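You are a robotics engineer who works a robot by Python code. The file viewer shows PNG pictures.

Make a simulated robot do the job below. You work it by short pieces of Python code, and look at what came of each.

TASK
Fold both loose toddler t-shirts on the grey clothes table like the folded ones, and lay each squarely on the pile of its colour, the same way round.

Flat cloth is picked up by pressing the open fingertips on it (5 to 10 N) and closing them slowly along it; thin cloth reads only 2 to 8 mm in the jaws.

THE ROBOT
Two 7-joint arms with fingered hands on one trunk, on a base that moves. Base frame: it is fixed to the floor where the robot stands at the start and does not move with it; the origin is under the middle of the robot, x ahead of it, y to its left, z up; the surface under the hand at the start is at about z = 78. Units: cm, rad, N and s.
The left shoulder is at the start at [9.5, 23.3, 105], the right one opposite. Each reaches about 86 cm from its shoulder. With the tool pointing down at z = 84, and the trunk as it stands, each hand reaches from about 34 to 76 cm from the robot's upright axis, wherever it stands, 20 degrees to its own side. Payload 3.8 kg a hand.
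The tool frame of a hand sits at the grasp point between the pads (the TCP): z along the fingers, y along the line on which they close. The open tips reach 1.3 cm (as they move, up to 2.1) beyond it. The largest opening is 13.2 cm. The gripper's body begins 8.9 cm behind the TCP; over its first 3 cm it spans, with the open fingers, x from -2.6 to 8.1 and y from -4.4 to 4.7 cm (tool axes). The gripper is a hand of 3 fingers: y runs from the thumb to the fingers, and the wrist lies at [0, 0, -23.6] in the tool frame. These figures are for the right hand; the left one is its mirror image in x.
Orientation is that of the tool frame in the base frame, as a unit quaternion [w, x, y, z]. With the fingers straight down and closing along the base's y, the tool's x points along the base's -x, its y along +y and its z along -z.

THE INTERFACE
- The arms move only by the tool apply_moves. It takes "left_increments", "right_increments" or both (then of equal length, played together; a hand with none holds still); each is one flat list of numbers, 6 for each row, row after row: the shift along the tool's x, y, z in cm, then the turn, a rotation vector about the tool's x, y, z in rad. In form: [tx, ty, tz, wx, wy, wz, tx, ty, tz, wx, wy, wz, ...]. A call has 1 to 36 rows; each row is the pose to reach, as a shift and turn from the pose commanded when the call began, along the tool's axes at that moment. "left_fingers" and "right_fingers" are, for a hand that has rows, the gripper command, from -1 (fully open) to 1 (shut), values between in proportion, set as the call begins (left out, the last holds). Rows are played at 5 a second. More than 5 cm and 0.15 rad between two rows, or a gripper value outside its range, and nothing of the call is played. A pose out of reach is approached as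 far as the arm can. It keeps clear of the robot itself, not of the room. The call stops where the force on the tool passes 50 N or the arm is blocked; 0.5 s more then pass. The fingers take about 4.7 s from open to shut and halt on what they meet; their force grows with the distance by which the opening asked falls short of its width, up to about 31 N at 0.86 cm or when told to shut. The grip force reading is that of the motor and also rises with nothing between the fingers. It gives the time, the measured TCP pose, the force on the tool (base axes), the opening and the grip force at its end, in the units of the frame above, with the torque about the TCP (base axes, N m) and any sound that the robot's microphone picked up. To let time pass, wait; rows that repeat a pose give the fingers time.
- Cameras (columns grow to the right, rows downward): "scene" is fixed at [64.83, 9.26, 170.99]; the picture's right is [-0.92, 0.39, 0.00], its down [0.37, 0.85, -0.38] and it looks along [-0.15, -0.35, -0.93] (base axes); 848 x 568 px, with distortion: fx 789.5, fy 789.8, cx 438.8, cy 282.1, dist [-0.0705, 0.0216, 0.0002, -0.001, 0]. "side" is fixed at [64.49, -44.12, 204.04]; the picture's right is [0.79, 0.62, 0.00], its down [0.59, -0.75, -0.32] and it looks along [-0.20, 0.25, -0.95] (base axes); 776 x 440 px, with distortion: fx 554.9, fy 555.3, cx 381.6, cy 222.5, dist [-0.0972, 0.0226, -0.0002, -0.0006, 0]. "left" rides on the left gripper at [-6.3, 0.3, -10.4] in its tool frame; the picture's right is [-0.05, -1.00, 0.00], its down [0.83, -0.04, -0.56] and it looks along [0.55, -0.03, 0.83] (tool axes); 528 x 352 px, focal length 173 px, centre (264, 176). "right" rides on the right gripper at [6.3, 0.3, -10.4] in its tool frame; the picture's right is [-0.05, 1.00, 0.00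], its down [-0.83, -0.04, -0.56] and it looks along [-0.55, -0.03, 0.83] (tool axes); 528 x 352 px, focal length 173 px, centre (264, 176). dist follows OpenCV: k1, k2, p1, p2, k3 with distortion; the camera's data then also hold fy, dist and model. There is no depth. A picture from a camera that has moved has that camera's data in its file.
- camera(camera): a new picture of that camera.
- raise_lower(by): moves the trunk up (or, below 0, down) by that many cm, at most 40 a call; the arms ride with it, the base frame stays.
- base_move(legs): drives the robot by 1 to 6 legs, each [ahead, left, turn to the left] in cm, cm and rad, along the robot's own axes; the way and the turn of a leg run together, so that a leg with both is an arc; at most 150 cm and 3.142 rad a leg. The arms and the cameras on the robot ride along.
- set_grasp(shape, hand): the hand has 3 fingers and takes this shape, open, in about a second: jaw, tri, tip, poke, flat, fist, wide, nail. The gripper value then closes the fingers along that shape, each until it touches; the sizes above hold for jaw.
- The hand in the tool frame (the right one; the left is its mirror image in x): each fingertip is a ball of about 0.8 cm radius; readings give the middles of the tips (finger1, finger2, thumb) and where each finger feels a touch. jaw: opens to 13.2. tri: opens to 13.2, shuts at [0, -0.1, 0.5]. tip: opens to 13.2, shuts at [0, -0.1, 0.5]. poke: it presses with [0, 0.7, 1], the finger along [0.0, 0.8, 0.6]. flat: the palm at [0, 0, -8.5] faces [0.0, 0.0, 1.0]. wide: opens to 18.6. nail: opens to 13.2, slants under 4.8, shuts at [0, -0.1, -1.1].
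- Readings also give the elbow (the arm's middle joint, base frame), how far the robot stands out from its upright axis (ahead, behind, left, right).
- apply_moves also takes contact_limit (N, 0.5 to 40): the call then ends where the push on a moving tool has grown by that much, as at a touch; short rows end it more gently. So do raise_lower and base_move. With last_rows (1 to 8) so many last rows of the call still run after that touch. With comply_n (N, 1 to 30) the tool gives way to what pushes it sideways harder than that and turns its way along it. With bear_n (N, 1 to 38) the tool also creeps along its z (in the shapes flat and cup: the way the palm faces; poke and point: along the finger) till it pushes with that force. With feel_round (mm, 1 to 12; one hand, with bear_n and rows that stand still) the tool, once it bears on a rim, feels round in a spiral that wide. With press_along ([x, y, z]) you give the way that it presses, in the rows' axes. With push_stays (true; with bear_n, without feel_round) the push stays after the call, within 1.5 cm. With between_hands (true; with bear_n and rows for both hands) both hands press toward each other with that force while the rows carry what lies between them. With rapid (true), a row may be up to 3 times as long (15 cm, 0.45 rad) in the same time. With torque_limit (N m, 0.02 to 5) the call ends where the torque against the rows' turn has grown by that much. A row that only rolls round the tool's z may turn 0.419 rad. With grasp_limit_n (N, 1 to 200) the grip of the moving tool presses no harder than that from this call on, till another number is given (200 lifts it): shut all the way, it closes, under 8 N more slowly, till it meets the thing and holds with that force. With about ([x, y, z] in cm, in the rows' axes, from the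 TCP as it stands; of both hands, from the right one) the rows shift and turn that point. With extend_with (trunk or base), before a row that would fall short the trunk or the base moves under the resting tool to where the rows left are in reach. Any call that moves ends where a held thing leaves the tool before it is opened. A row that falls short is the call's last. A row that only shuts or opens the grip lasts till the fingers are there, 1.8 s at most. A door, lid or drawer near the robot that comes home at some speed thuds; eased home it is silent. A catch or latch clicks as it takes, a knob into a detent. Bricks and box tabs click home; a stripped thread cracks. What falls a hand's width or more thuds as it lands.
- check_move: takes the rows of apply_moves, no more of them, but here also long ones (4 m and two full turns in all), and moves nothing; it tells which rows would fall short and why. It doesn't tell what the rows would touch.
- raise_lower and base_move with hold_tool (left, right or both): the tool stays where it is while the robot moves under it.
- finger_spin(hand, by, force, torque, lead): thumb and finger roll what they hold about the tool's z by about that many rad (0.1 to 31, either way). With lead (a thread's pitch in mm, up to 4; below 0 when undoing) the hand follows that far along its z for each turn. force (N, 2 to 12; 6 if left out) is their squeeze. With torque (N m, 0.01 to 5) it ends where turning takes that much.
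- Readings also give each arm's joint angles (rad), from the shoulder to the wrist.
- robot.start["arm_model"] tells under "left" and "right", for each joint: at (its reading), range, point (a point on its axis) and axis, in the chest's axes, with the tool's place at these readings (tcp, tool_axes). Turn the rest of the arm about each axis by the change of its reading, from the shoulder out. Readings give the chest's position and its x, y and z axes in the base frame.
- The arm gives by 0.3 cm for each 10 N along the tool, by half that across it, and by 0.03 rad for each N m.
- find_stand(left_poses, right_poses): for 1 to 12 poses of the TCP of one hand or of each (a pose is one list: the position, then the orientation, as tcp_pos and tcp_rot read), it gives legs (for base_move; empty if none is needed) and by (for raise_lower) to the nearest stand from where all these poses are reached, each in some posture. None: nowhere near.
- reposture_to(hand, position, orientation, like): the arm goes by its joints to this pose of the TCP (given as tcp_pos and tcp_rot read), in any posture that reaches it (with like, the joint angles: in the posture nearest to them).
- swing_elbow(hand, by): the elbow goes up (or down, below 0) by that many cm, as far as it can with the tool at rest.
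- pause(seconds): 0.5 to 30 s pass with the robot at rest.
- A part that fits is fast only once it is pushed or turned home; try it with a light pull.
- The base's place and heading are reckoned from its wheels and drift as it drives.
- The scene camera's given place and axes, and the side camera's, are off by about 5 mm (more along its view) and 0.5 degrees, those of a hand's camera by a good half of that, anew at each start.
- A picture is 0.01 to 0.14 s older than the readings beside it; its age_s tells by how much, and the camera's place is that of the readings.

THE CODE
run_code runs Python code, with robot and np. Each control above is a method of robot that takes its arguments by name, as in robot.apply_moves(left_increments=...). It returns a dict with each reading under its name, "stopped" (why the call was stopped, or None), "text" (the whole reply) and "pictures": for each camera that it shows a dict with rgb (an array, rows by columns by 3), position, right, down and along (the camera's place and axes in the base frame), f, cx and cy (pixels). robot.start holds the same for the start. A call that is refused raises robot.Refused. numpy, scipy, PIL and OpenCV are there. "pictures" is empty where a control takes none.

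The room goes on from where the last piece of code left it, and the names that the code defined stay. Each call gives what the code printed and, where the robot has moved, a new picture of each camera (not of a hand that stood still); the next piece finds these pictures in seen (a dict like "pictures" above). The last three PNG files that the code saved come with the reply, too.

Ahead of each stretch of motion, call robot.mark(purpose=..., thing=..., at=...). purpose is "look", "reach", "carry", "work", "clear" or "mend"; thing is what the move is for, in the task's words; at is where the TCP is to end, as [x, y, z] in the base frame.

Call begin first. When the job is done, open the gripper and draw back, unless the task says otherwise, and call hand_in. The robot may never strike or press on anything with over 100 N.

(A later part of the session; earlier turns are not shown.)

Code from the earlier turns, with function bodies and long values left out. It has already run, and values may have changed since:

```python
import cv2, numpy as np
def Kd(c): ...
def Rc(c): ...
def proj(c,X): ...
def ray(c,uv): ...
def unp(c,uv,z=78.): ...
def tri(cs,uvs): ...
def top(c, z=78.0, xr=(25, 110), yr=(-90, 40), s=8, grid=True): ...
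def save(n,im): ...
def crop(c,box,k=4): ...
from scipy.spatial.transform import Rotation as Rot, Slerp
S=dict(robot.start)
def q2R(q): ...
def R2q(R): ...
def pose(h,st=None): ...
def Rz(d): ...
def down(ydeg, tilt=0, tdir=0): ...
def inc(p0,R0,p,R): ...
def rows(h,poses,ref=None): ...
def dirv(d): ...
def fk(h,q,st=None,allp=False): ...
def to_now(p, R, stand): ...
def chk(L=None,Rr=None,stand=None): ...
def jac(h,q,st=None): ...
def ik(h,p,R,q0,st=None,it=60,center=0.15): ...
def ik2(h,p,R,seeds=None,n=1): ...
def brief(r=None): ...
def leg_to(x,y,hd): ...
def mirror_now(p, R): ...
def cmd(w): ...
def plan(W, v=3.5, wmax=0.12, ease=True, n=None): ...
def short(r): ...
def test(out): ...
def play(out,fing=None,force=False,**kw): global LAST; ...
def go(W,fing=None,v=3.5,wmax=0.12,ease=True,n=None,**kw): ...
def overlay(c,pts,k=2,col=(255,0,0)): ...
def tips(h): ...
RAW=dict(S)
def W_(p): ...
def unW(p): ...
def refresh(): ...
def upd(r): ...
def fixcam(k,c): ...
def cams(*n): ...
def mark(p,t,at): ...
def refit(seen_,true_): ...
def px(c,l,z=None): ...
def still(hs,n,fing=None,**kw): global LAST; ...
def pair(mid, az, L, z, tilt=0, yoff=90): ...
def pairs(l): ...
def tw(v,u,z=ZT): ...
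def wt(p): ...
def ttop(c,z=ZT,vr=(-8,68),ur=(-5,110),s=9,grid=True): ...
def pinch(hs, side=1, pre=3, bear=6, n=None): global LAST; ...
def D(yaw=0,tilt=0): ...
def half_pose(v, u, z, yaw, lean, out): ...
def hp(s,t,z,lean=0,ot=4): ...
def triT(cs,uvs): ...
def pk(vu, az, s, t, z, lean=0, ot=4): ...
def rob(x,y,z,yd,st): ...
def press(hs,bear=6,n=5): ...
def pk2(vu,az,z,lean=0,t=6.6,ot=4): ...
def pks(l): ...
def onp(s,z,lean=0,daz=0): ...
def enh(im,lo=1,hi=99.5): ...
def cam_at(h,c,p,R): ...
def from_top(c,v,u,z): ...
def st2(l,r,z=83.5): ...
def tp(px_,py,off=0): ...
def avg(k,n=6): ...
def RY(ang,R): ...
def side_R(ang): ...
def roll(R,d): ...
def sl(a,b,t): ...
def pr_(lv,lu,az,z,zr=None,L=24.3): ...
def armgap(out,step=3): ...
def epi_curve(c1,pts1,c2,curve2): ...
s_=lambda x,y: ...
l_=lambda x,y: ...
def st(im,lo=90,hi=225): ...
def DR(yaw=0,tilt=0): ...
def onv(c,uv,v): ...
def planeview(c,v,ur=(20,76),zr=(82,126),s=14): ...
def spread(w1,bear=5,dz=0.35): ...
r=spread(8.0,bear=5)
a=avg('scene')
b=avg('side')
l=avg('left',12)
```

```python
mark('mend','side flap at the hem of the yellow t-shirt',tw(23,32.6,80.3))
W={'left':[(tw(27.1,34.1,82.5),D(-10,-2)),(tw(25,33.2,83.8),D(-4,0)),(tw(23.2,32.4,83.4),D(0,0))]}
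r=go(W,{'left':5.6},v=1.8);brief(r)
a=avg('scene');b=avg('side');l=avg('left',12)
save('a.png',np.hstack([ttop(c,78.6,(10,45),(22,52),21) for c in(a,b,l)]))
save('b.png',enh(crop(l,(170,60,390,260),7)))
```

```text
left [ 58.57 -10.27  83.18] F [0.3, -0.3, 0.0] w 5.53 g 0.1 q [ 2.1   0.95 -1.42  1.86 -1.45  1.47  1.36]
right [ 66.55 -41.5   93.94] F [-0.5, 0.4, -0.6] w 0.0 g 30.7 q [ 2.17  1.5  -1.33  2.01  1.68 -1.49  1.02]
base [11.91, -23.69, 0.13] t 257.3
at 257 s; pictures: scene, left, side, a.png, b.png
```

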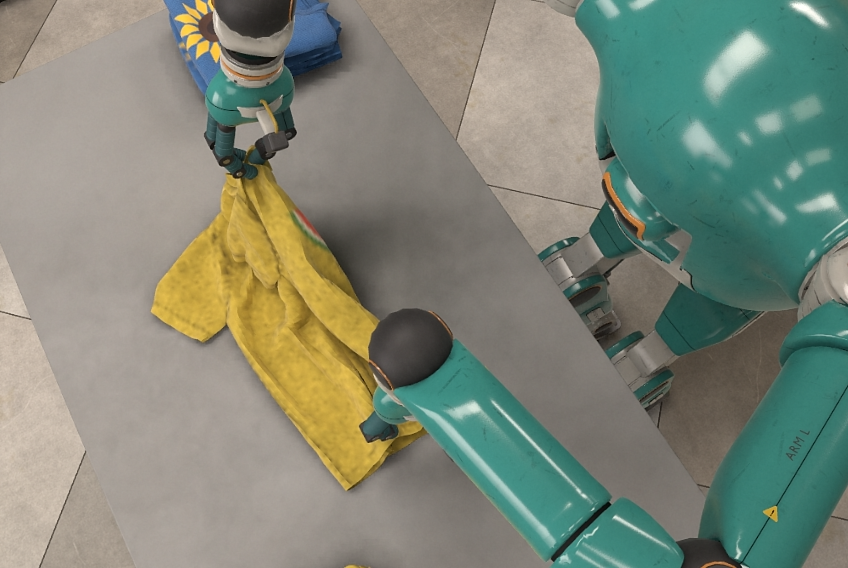

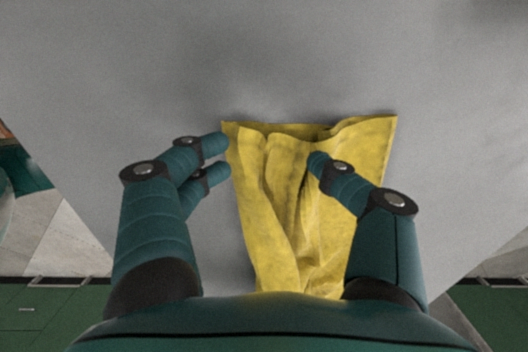

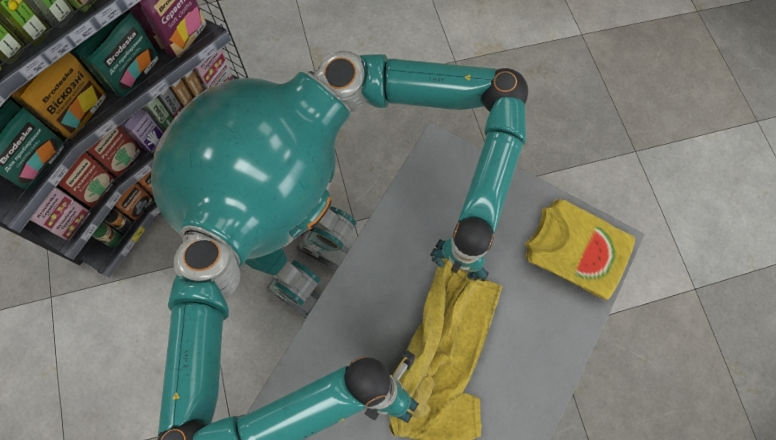

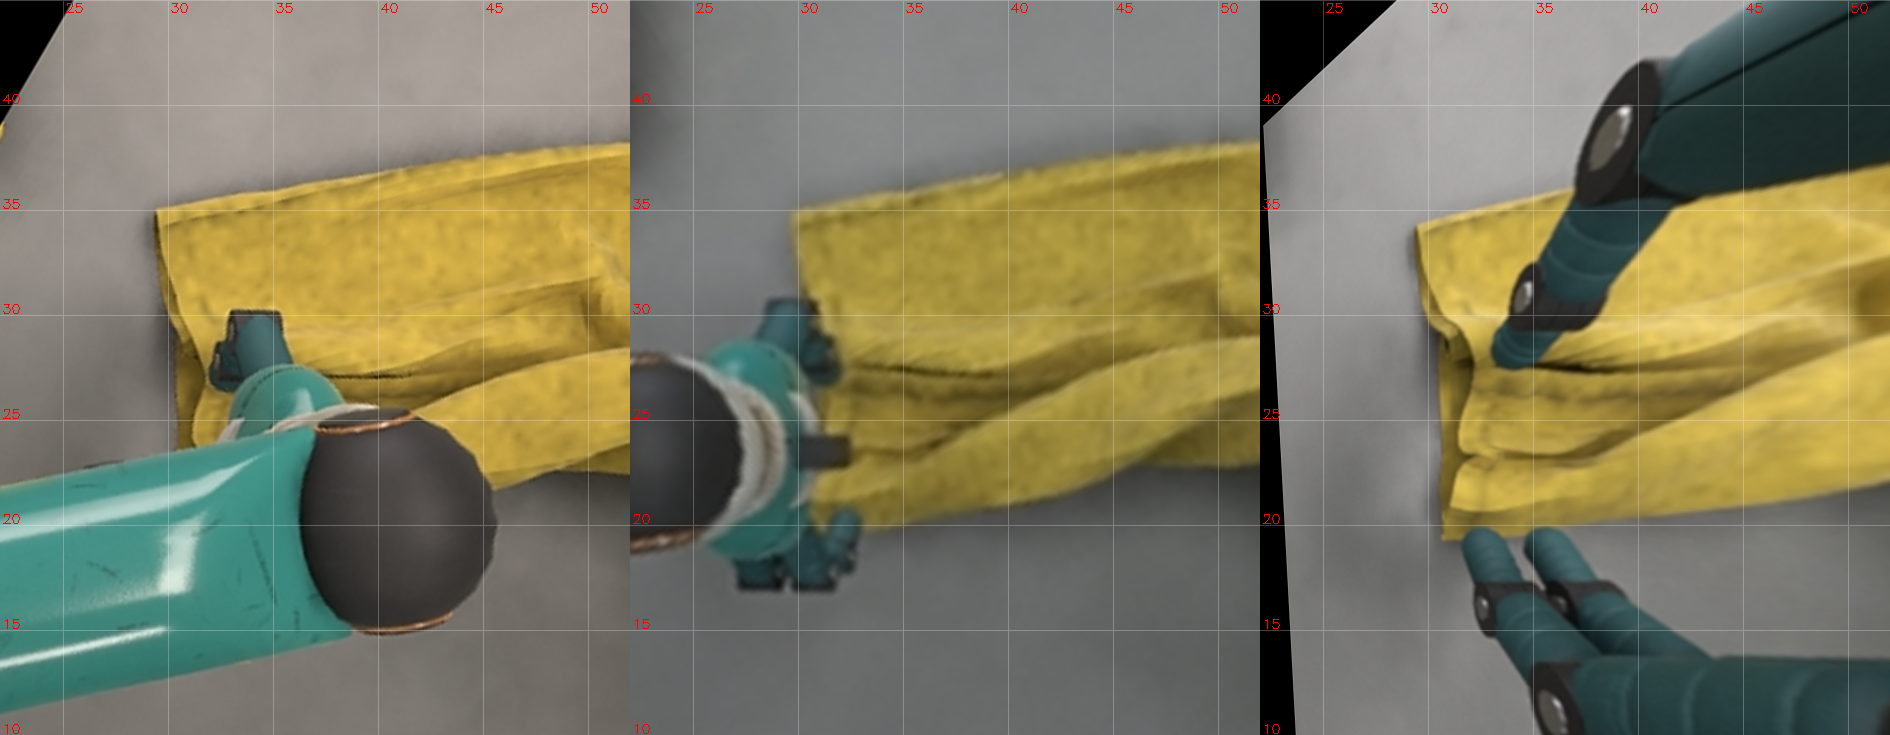

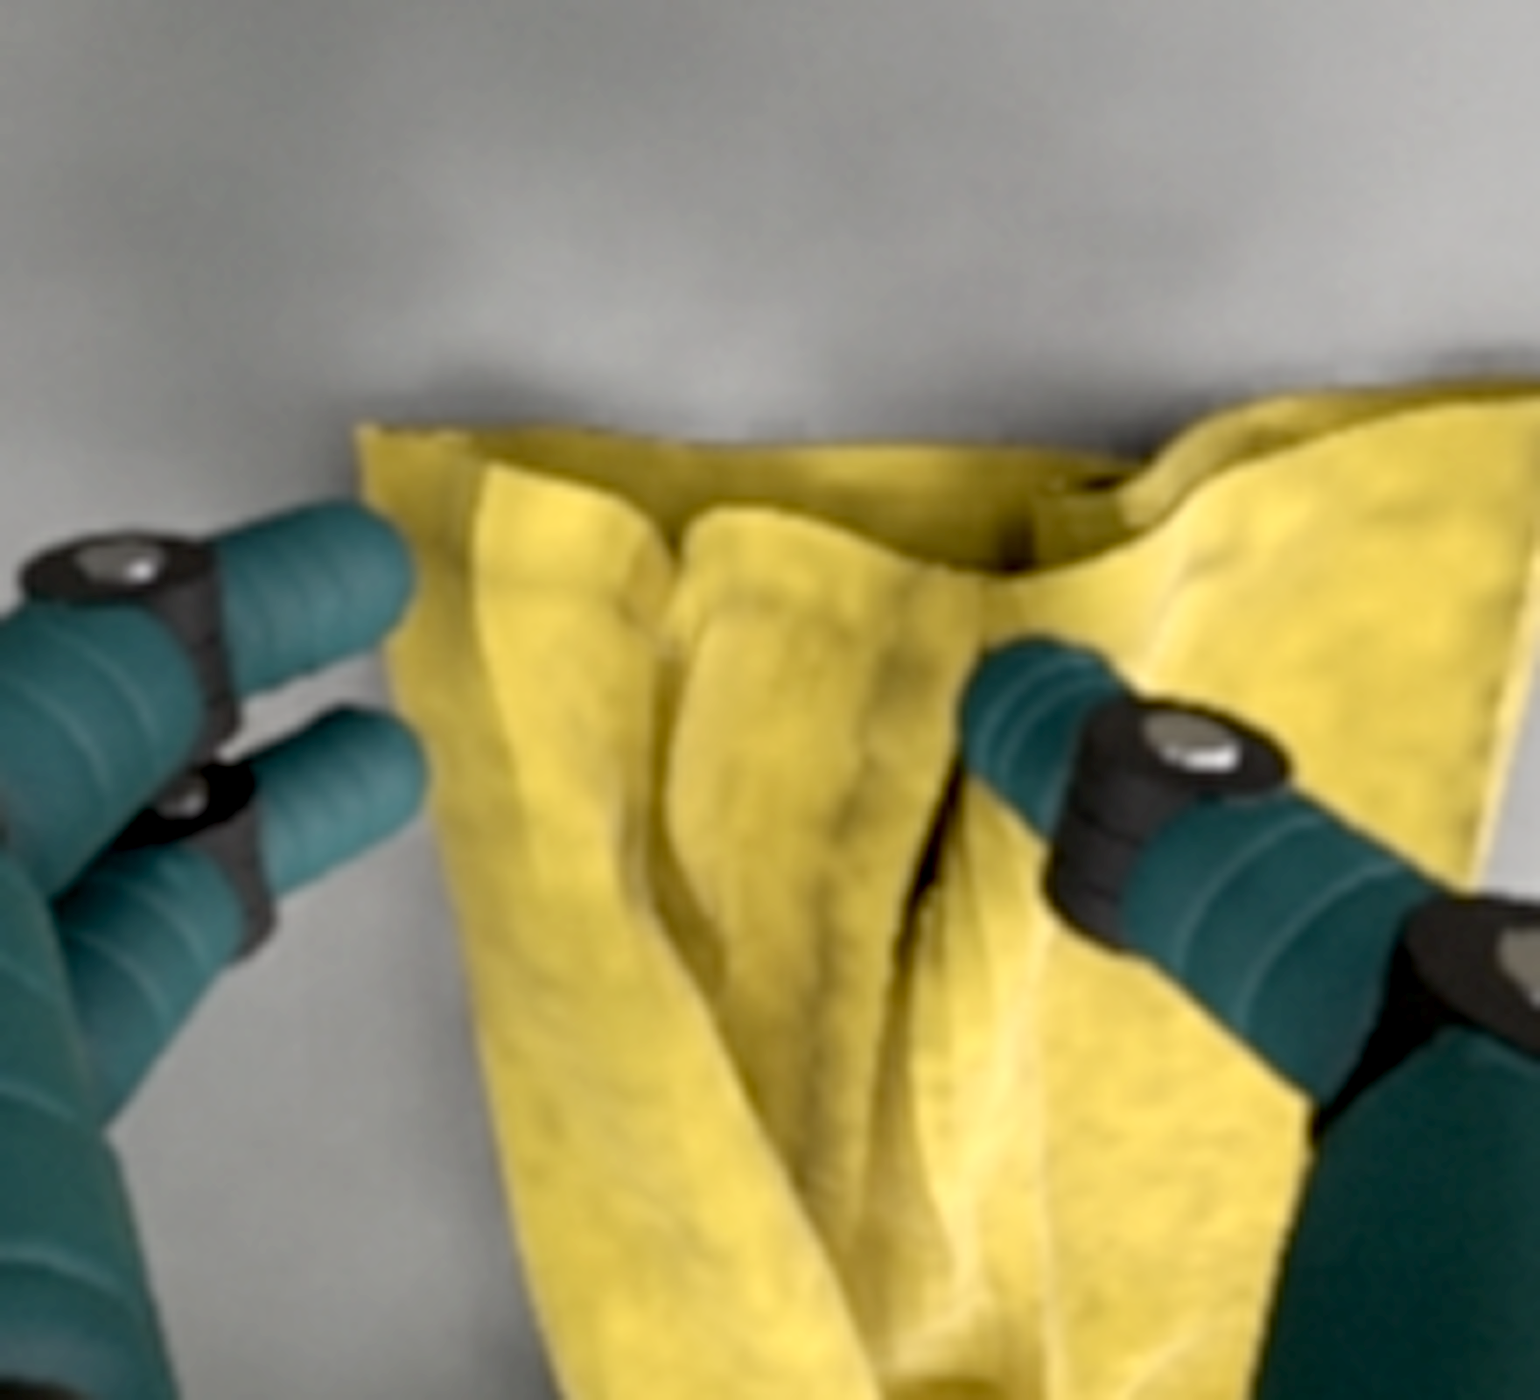

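```python
print(wt(pose('left')[0]),S['left_width'],S['time'])
W={'left':[(tw(23.1,33.0,82.0),D(-3,0)),(tw(23.05,33.2,80.3),D(-4,0))]}
r=go(W,{'left':3.3},v=1.2);brief(r)
l0=avg('left',8)
r=still(['left'],8,{'left':0});brief(r)
l=avg('left',8)
save('b.png',np.vstack([enh(crop(l0,(150,80,400,240),6)),enh(crop(l,(150,80,400,240),6))]))
print(wt(pose('left')[0]),S['left_fingertips'])
```

```text
[23.14 32.42 83.18] 5.53 257.3
left [ 58.62 -11.02  80.27] F [0.6, 0.0, 0.5] w 2.54 g 2.7 q [ 2.06  0.92 -1.44  1.85 -1.5   1.44  1.32]
right [ 66.55 -41.49  93.94] F [-0.4, 0.5, -0.7] w 0.0 g 30.7 q [ 2.17  1.5  -1.33  2.01  1.68 -1.49  1.02]
base [11.91, -23.69, 0.13] t 258.8
left [ 58.6  -11.01  80.28] F [0.4, 0.0, 0.5] w 0.7 g 30.8 q [ 2.06  0.92 -1.44  1.85 -1.5   1.44  1.32]
right [ 66.55 -41.49  93.94] F [-0.3, 0.5, -0.7] w 0.0 g 31.2 q [ 2.17  1.5  -1.33  2.01  1.68 -1.49  1.02]
base [11.91, -23.69, 0.13] t 261.0
[23.07 33.15 80.28] [[-1.22, 0.66, 0.25], [1.2, 0.76, 0.27], [0.01, -0.32, -0.11]]
at 261 s; pictures: scene, left, side, b.png
```

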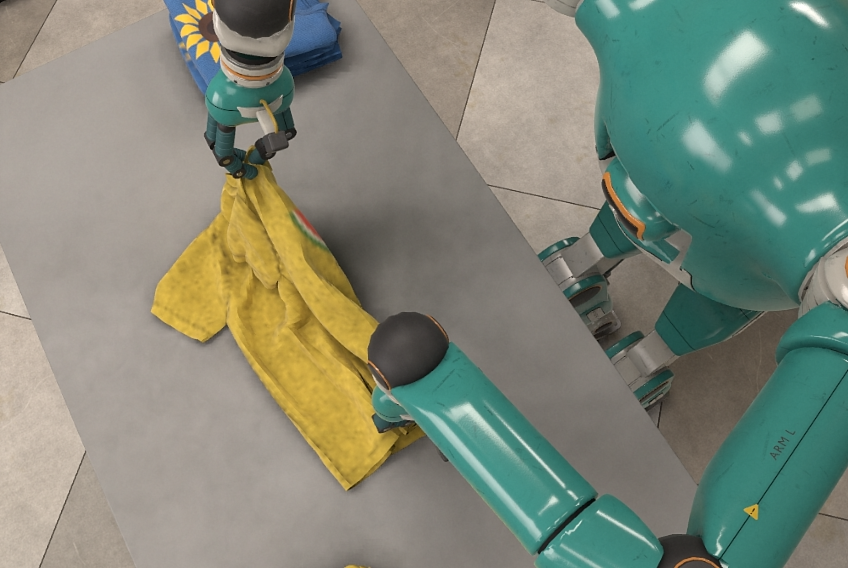

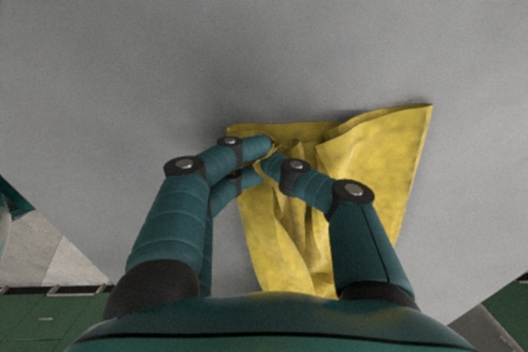

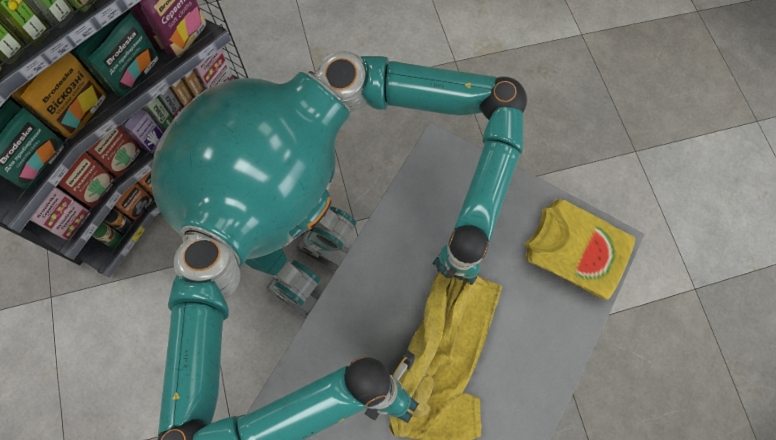

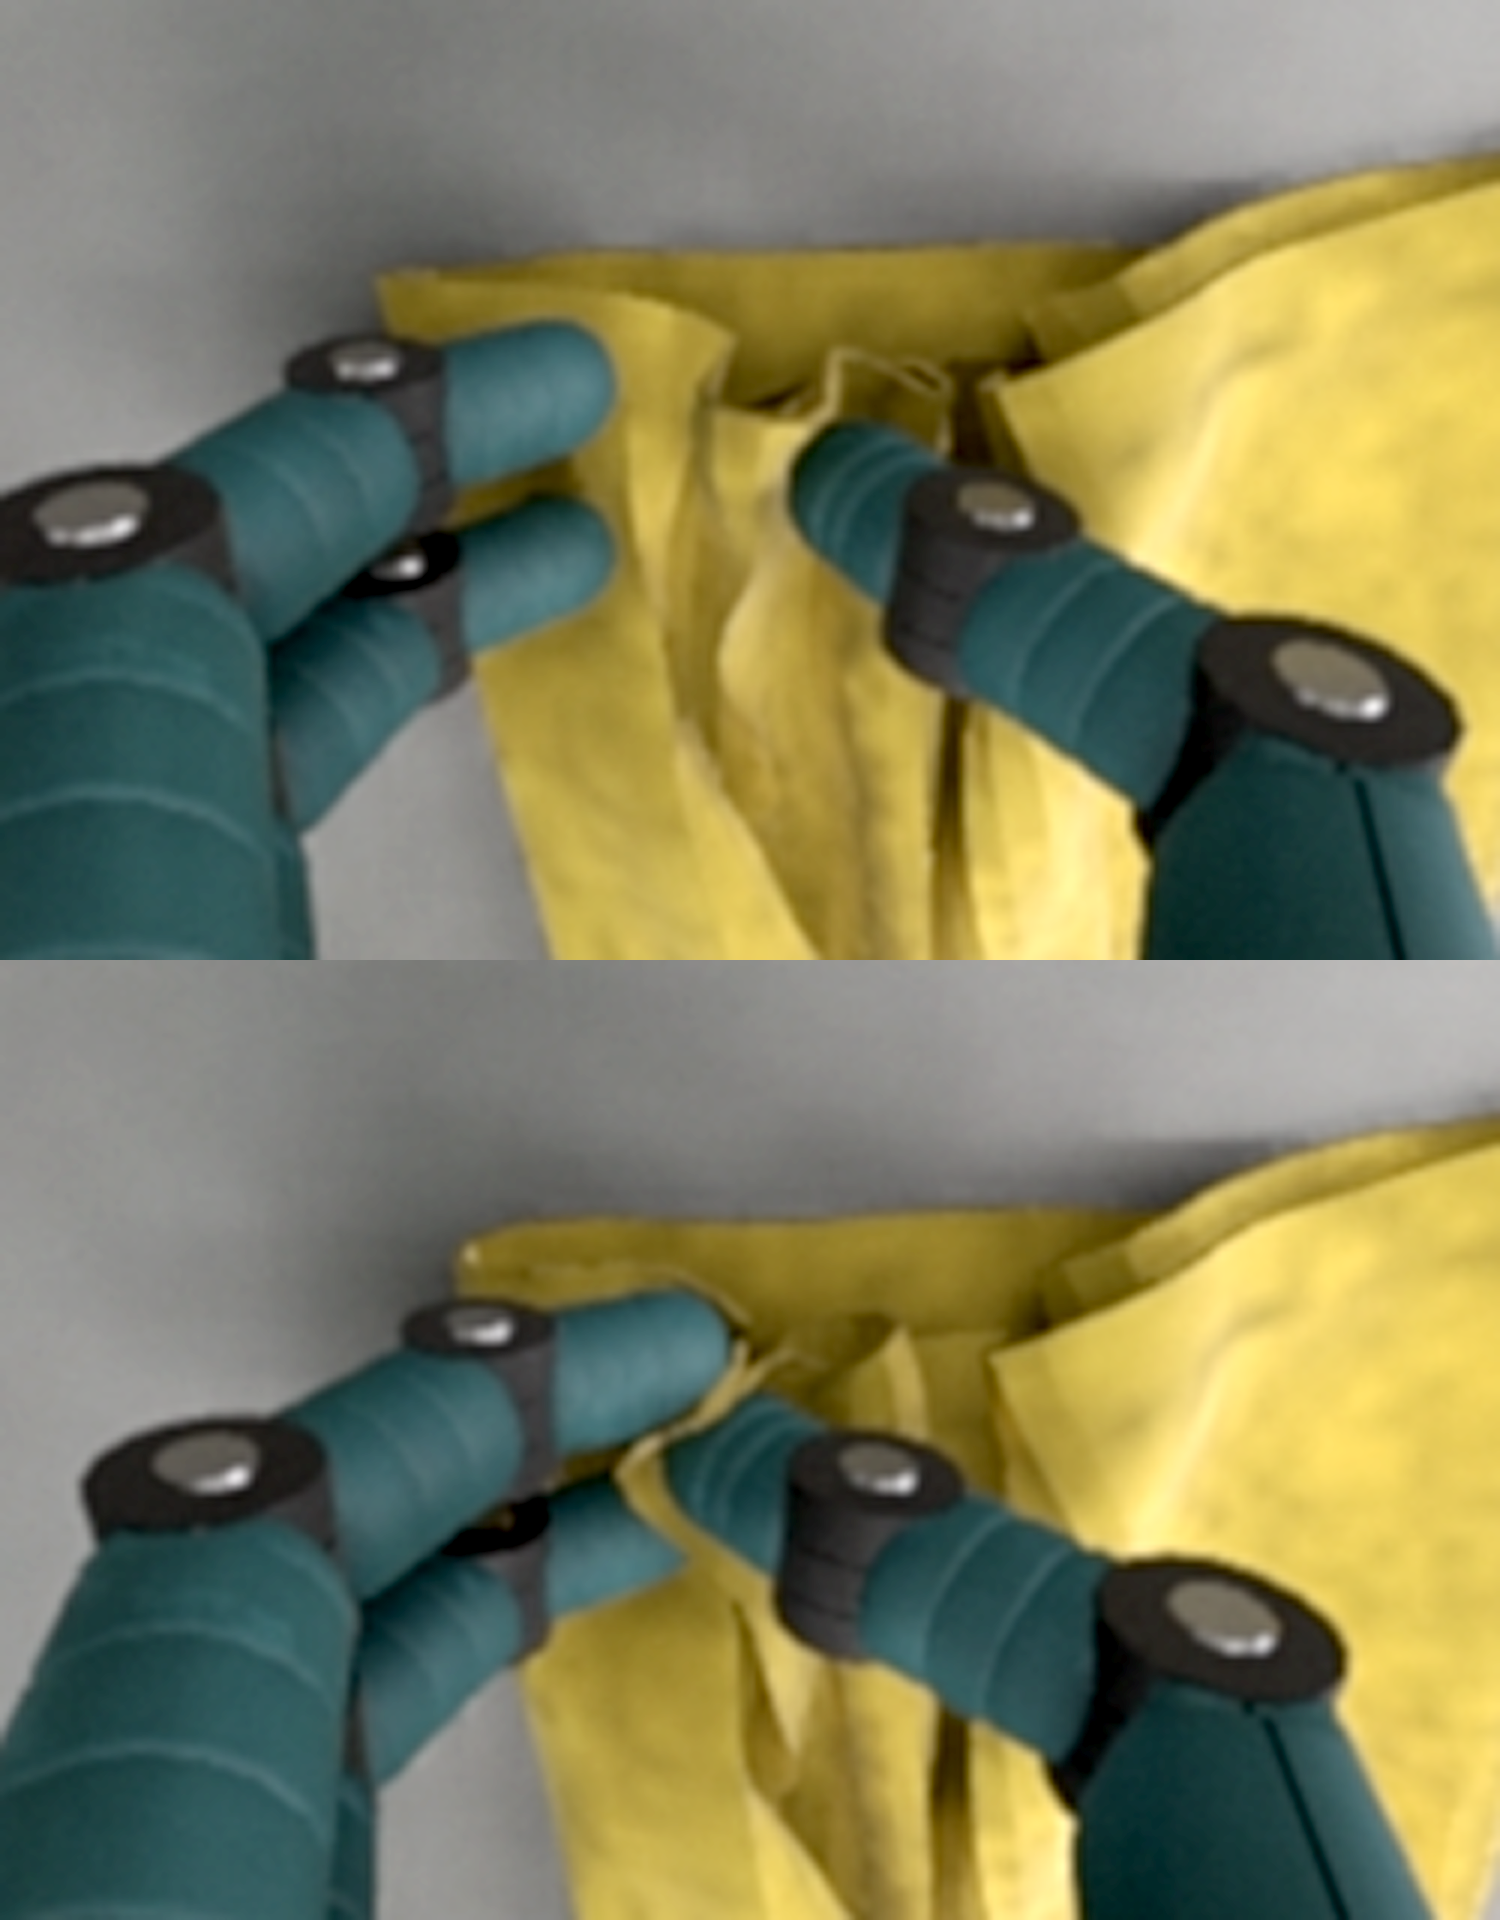

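```python
print(wt(pose('left')[0]),S['left_width'],S['time'])
W={'left':[(tw(22,32.8,83.2),D(-3,4)),(tw(18.8,31.8,84.6),D(-1,8)),(tw(16,31,84),D(0,10))],
   'right':[(tw(25.5,65,92.8),DR(0,15)),(tw(21,66.5,89),DR(0,13)),(tw(17,67.8,85.5),DR(0,12))]}
out=plan(W,v=1.8);print(test(out),len(out['left']),np.round([np.linalg.norm(x[0]-y[0]) for x,y in zip(out['left'],out['right'])],1))
mark('work','yellow t-shirt, first side fold',tw(16,31,84))
r=play(out);brief(r)
a=avg('scene');b=avg('side');l=avg('left',10)
save('a.png',np.hstack([ttop(c,78.6,(4,54),(18,78),16) for c in(a,b)]))
save('b.png',enh(crop(l,(170,80,450,260),6)))
```

```text
[23.07 33.15 80.28] 0.7 261.0
{} 11 [34.2 33.9 33.8 34.  34.3 34.7 35.2 35.7 36.3 36.7 36.8]
left [51.27 -9.78 83.99] F [0.6, -0.8, 0.1] w 0.7 g 31.0 q [ 2.13  1.06 -1.41  2.29 -1.6   1.45  1.7 ]
right [ 57.01 -46.17  85.53] F [-0.2, 1.3, -0.1] w 0.0 g 31.1 q [ 1.99  1.76 -1.38  2.4   1.58 -1.32  1.11]
base [11.91, -23.69, 0.13] t 263.7
at 264 s; pictures: scene, right, left, side, a.png, b.png
```

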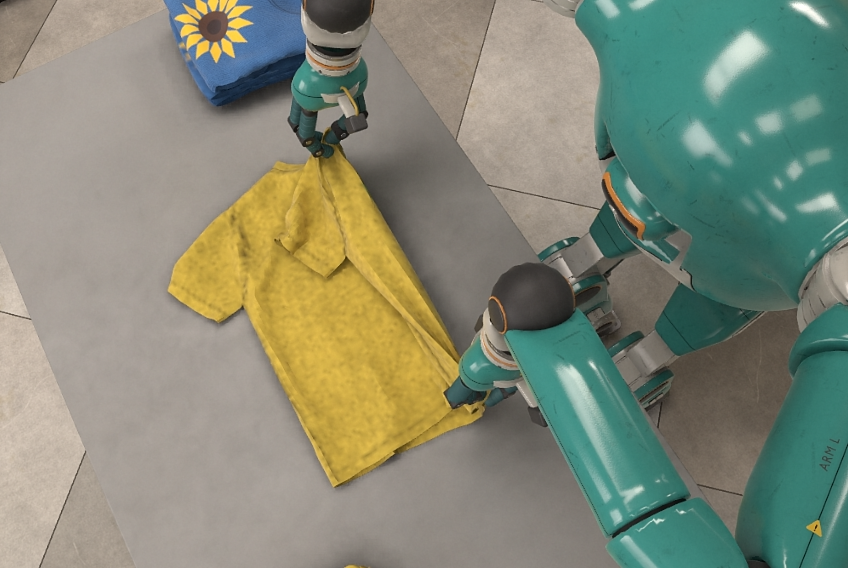

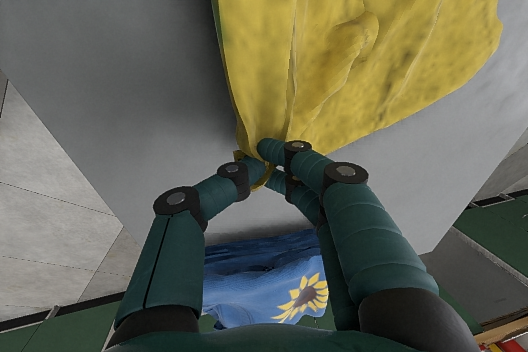

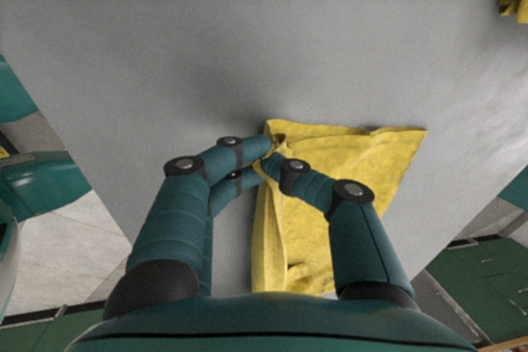

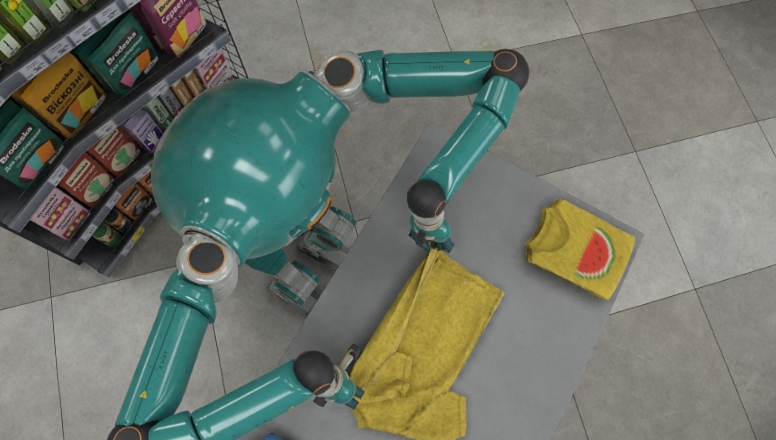

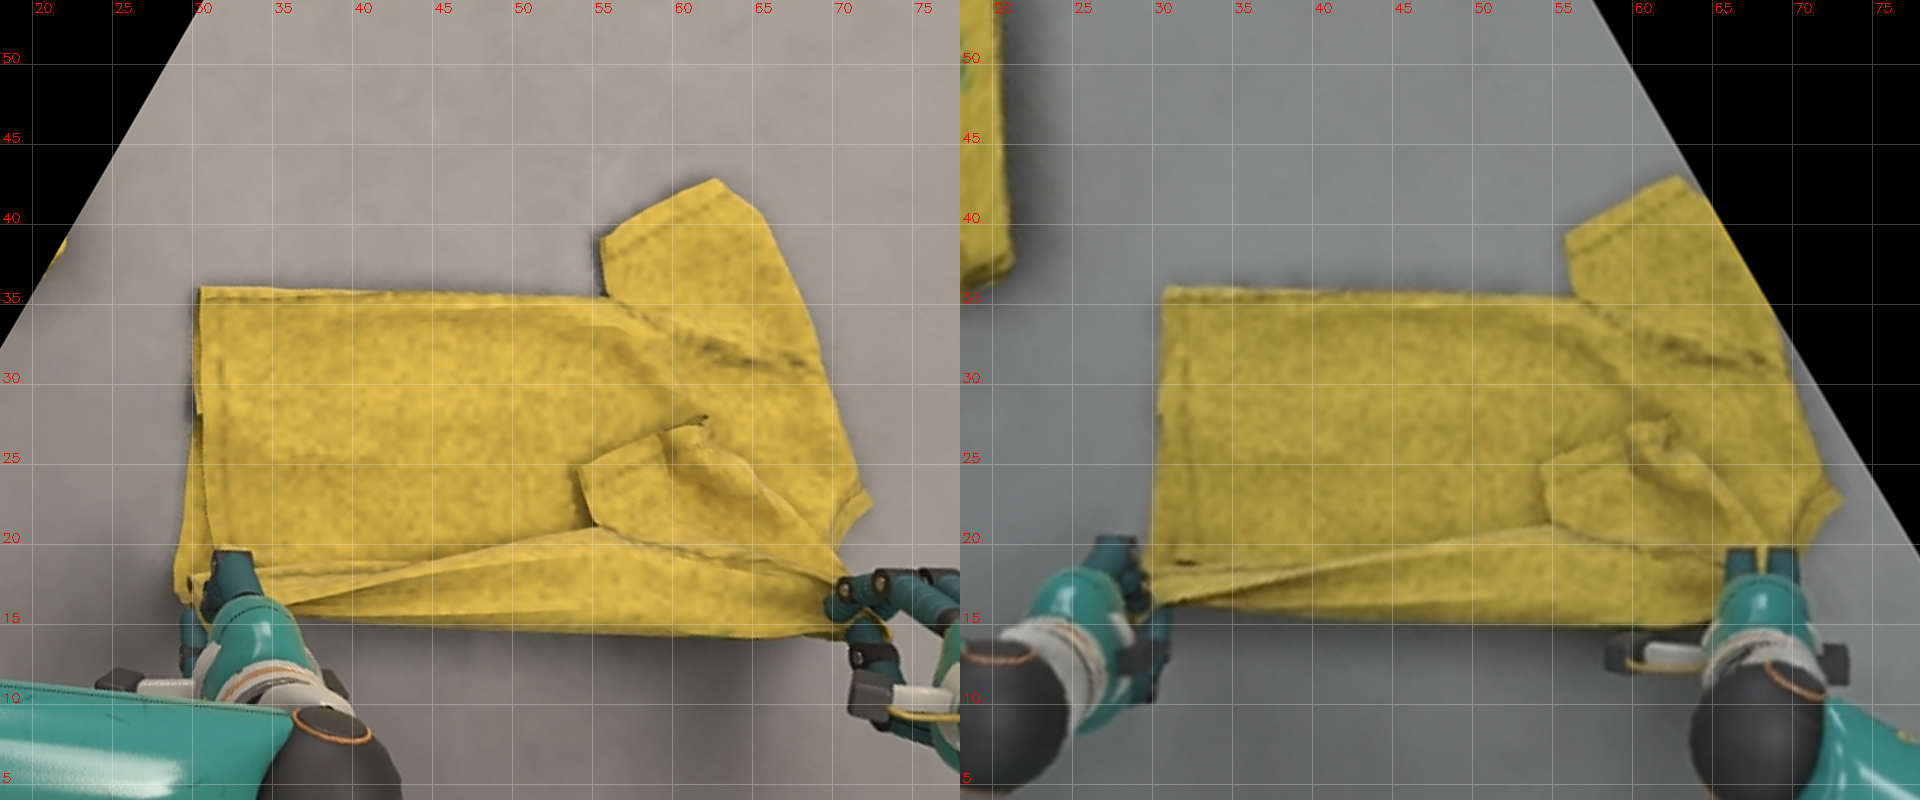

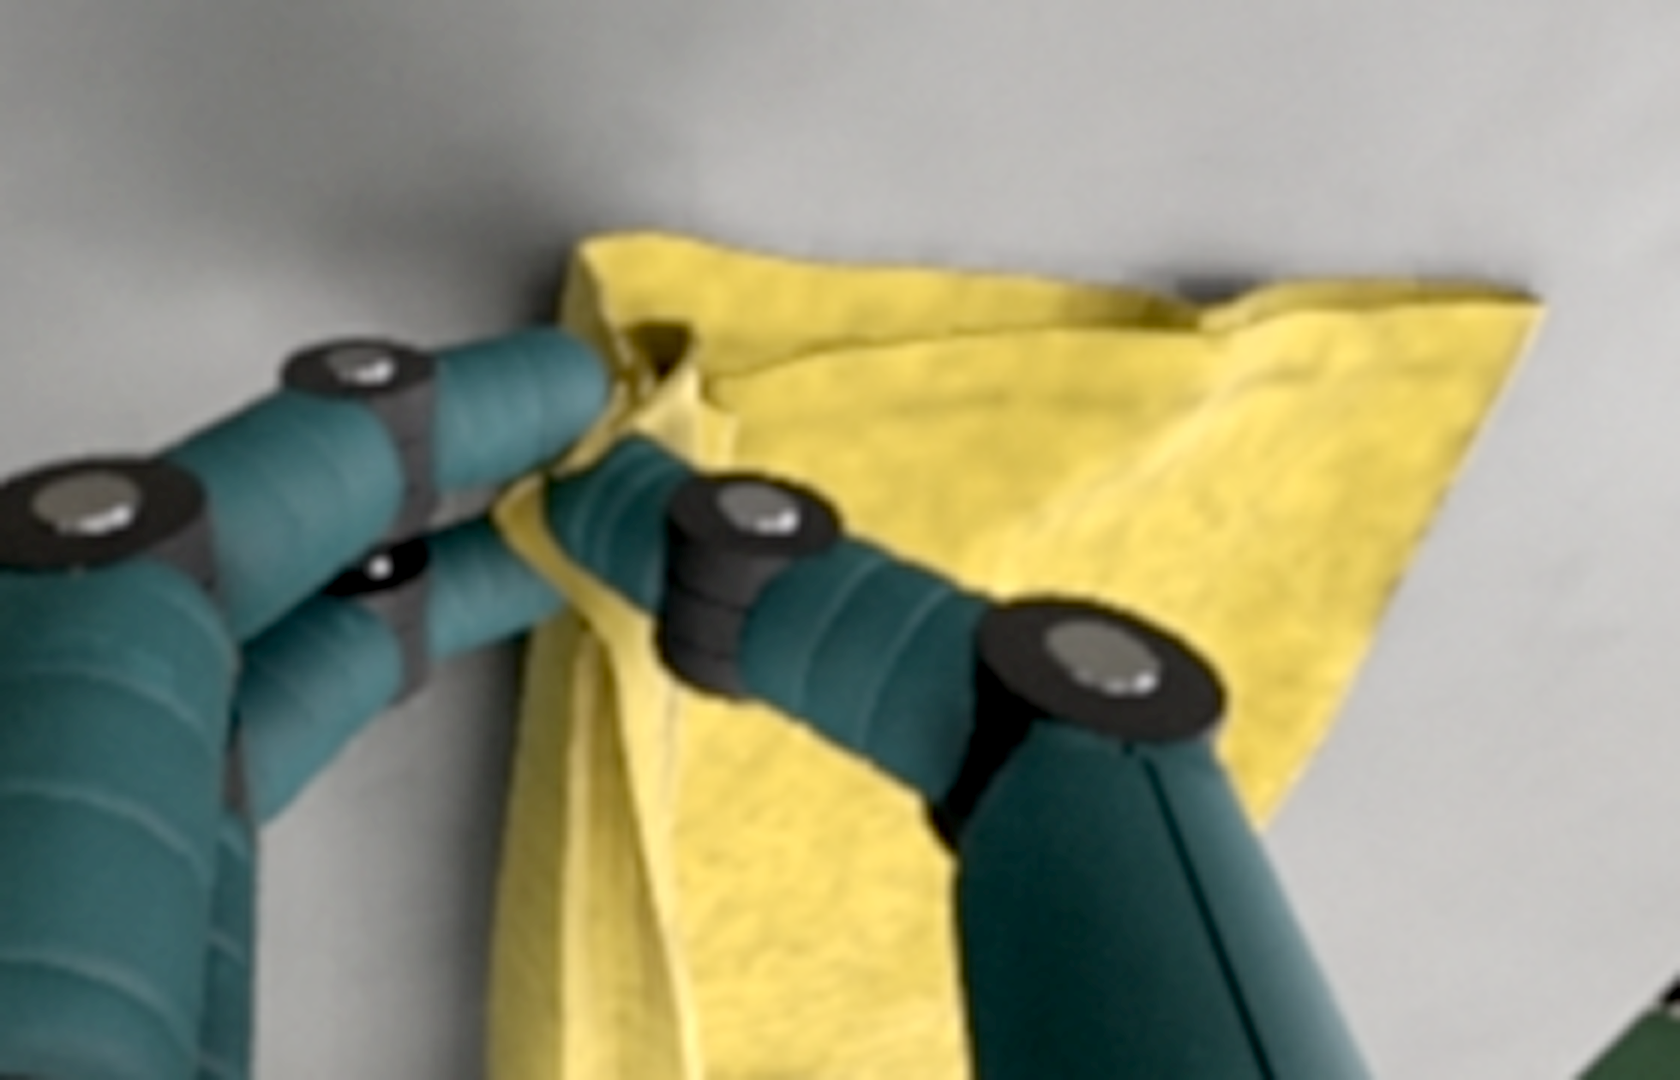

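```python
W1={'left':[(tw(14.3,30.9,82.0),D(0,8)),(tw(13.2,30.9,80.9),D(0,5))],
    'right':[(tw(13,68.3,82.4),DR(0,6)),(tw(10.8,68.6,80.7),DR(0,2))]}
W2={'left':[(tw(8.4,30.9,80.7),D(0,-8)),(tw(8.0,31,84.5),D(0,-10))],
    'right':[(tw(6.4,68.6,80.8),DR(0,-11)),(tw(6.2,68.6,84.5),DR(0,-12))]}
o1=plan(W1,v=1.6);print(test(o1),len(o1['left']))
oo=plan({h:W1[h]+W2[h] for h in W1},v=1.6);print(test(oo),len(oo['left']))
for h in('left','right'):
    q=np.array(S[h+'_joint angles'])
    for p,R in W1[h]+W2[h]:
        q=ik(h,p,R,q,it=40,center=0.05)[0];print(h,np.round(q,2))
print([np.round(j['range'],2) for j in robot.start['arm_model']['right']['joints']] if 'joints' in robot.start['arm_model']['right'] else robot.start['arm_model']['right'])
```

```text
{} 7
{} 13
left [ 2.15  1.05 -1.5   2.32 -1.62  1.39  1.76]
left [ 2.14  1.04 -1.52  2.32 -1.59  1.36  1.75]
left [ 2.12  1.04 -1.51  2.3  -1.38  1.34  1.68]
left [ 2.2   1.07 -1.48  2.28 -1.23  1.37  1.64]
right [ 1.75  1.78 -1.23  2.45  1.6  -1.33  1.13]
right [ 1.38  1.76 -0.87  2.46  1.62 -1.38  1.12]
right [ 1.26  1.71 -0.73  2.42  1.8  -1.53  1.09]
right [ 1.36  1.74 -0.71  2.41  1.93 -1.6   1.08]
{'at': [-0.68871, 1.8408, 1.67115, 2.08602, 2.02127, -1.81759, -0.81472], 'range': [[-1.15192, 2.96706], [-0.40143, 2.56563], [-2.56563, 2.56563], [0.03491, 2.51327], [-2.86234, 2.86234], [-2.00713, 2.00713], [-3.00197, 3.00197]], 'point': [[2.0, -17.39, 0.0], [0.7, -24.15, 0.44], [0.52, -33.46, 3.09], [1.73, -54.52, 11.63], [7.18, -50.37, 18.88], [17.14, -36.95, 30.3], [19.87, -36.95, 25.52]], 'axis': [[0.0, -0.9553, 0.2955], [-0.7721, 0.1878, 0.6071], [-0.0191, -0.9618, 0.2732], [-0.8318, 0.1669, 0.5294], [0.4922, 0.6628, 0.5643], [0.5932, -0.7298, 0.3398], [0.4975, 0.0005, -0.8674]], 'slides': [False, False, False, False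, False, False, False], 'tcp': [28.89, -36.94, 9.79], 'tool_axes': [[-0.8674, 0.0033, -0.4975], [0.0026, 1.0, 0.0021], [0.4975, 0.0005, -0.8674]]}
at 264 s; pictures: scene, side
```

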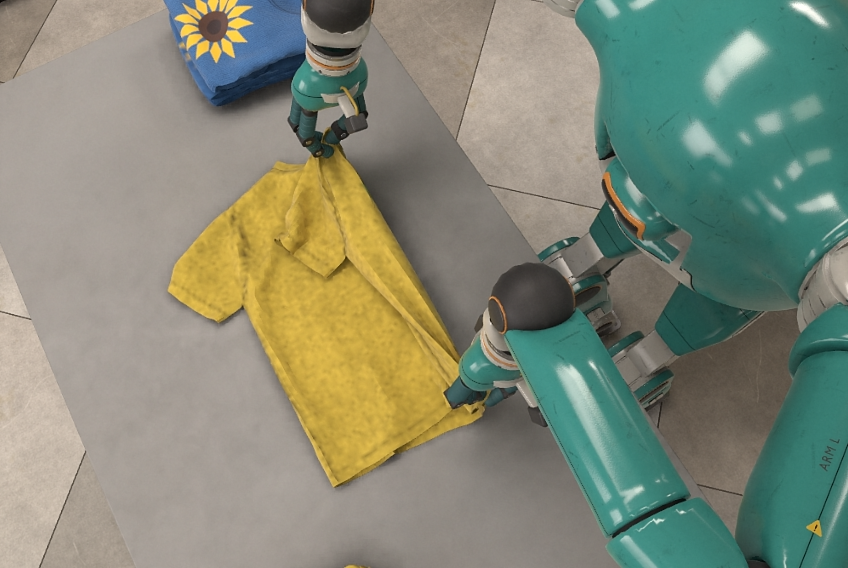

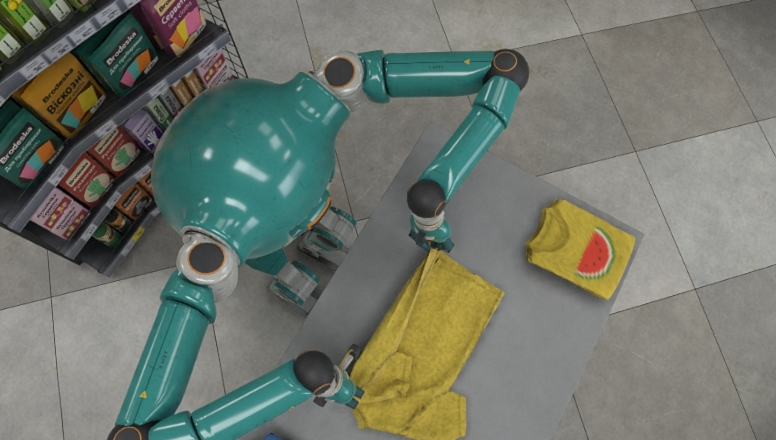

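```python
mark('work','yellow t-shirt, first side fold',tw(13.2,30.9,80.9))
r=play(o1);brief(r)
a=avg('scene');b=avg('side');l=avg('left',8)
save('a.png',np.hstack([ttop(c,78.6,(2,48),(22,78),17) for c in(a,b)]))
save('b.png',enh(crop(l,(170,80,480,260),5)))
```

```text
left [ 48.57 -10.09  80.91] F [0.6, -1.4, 0.4] w 0.7 g 31.1 q [ 2.09  1.04 -1.46  2.32 -1.61  1.41  1.75]
right [ 51.03 -47.71  80.67] F [0.0, 1.7, 0.5] w 0.0 g 31.3 q [ 1.88  1.79 -1.43  2.48  1.6  -1.3   1.12]
base [11.91, -23.69, 0.13] t 265.6
at 266 s; pictures: scene, right, left, side, a.png, b.png
```

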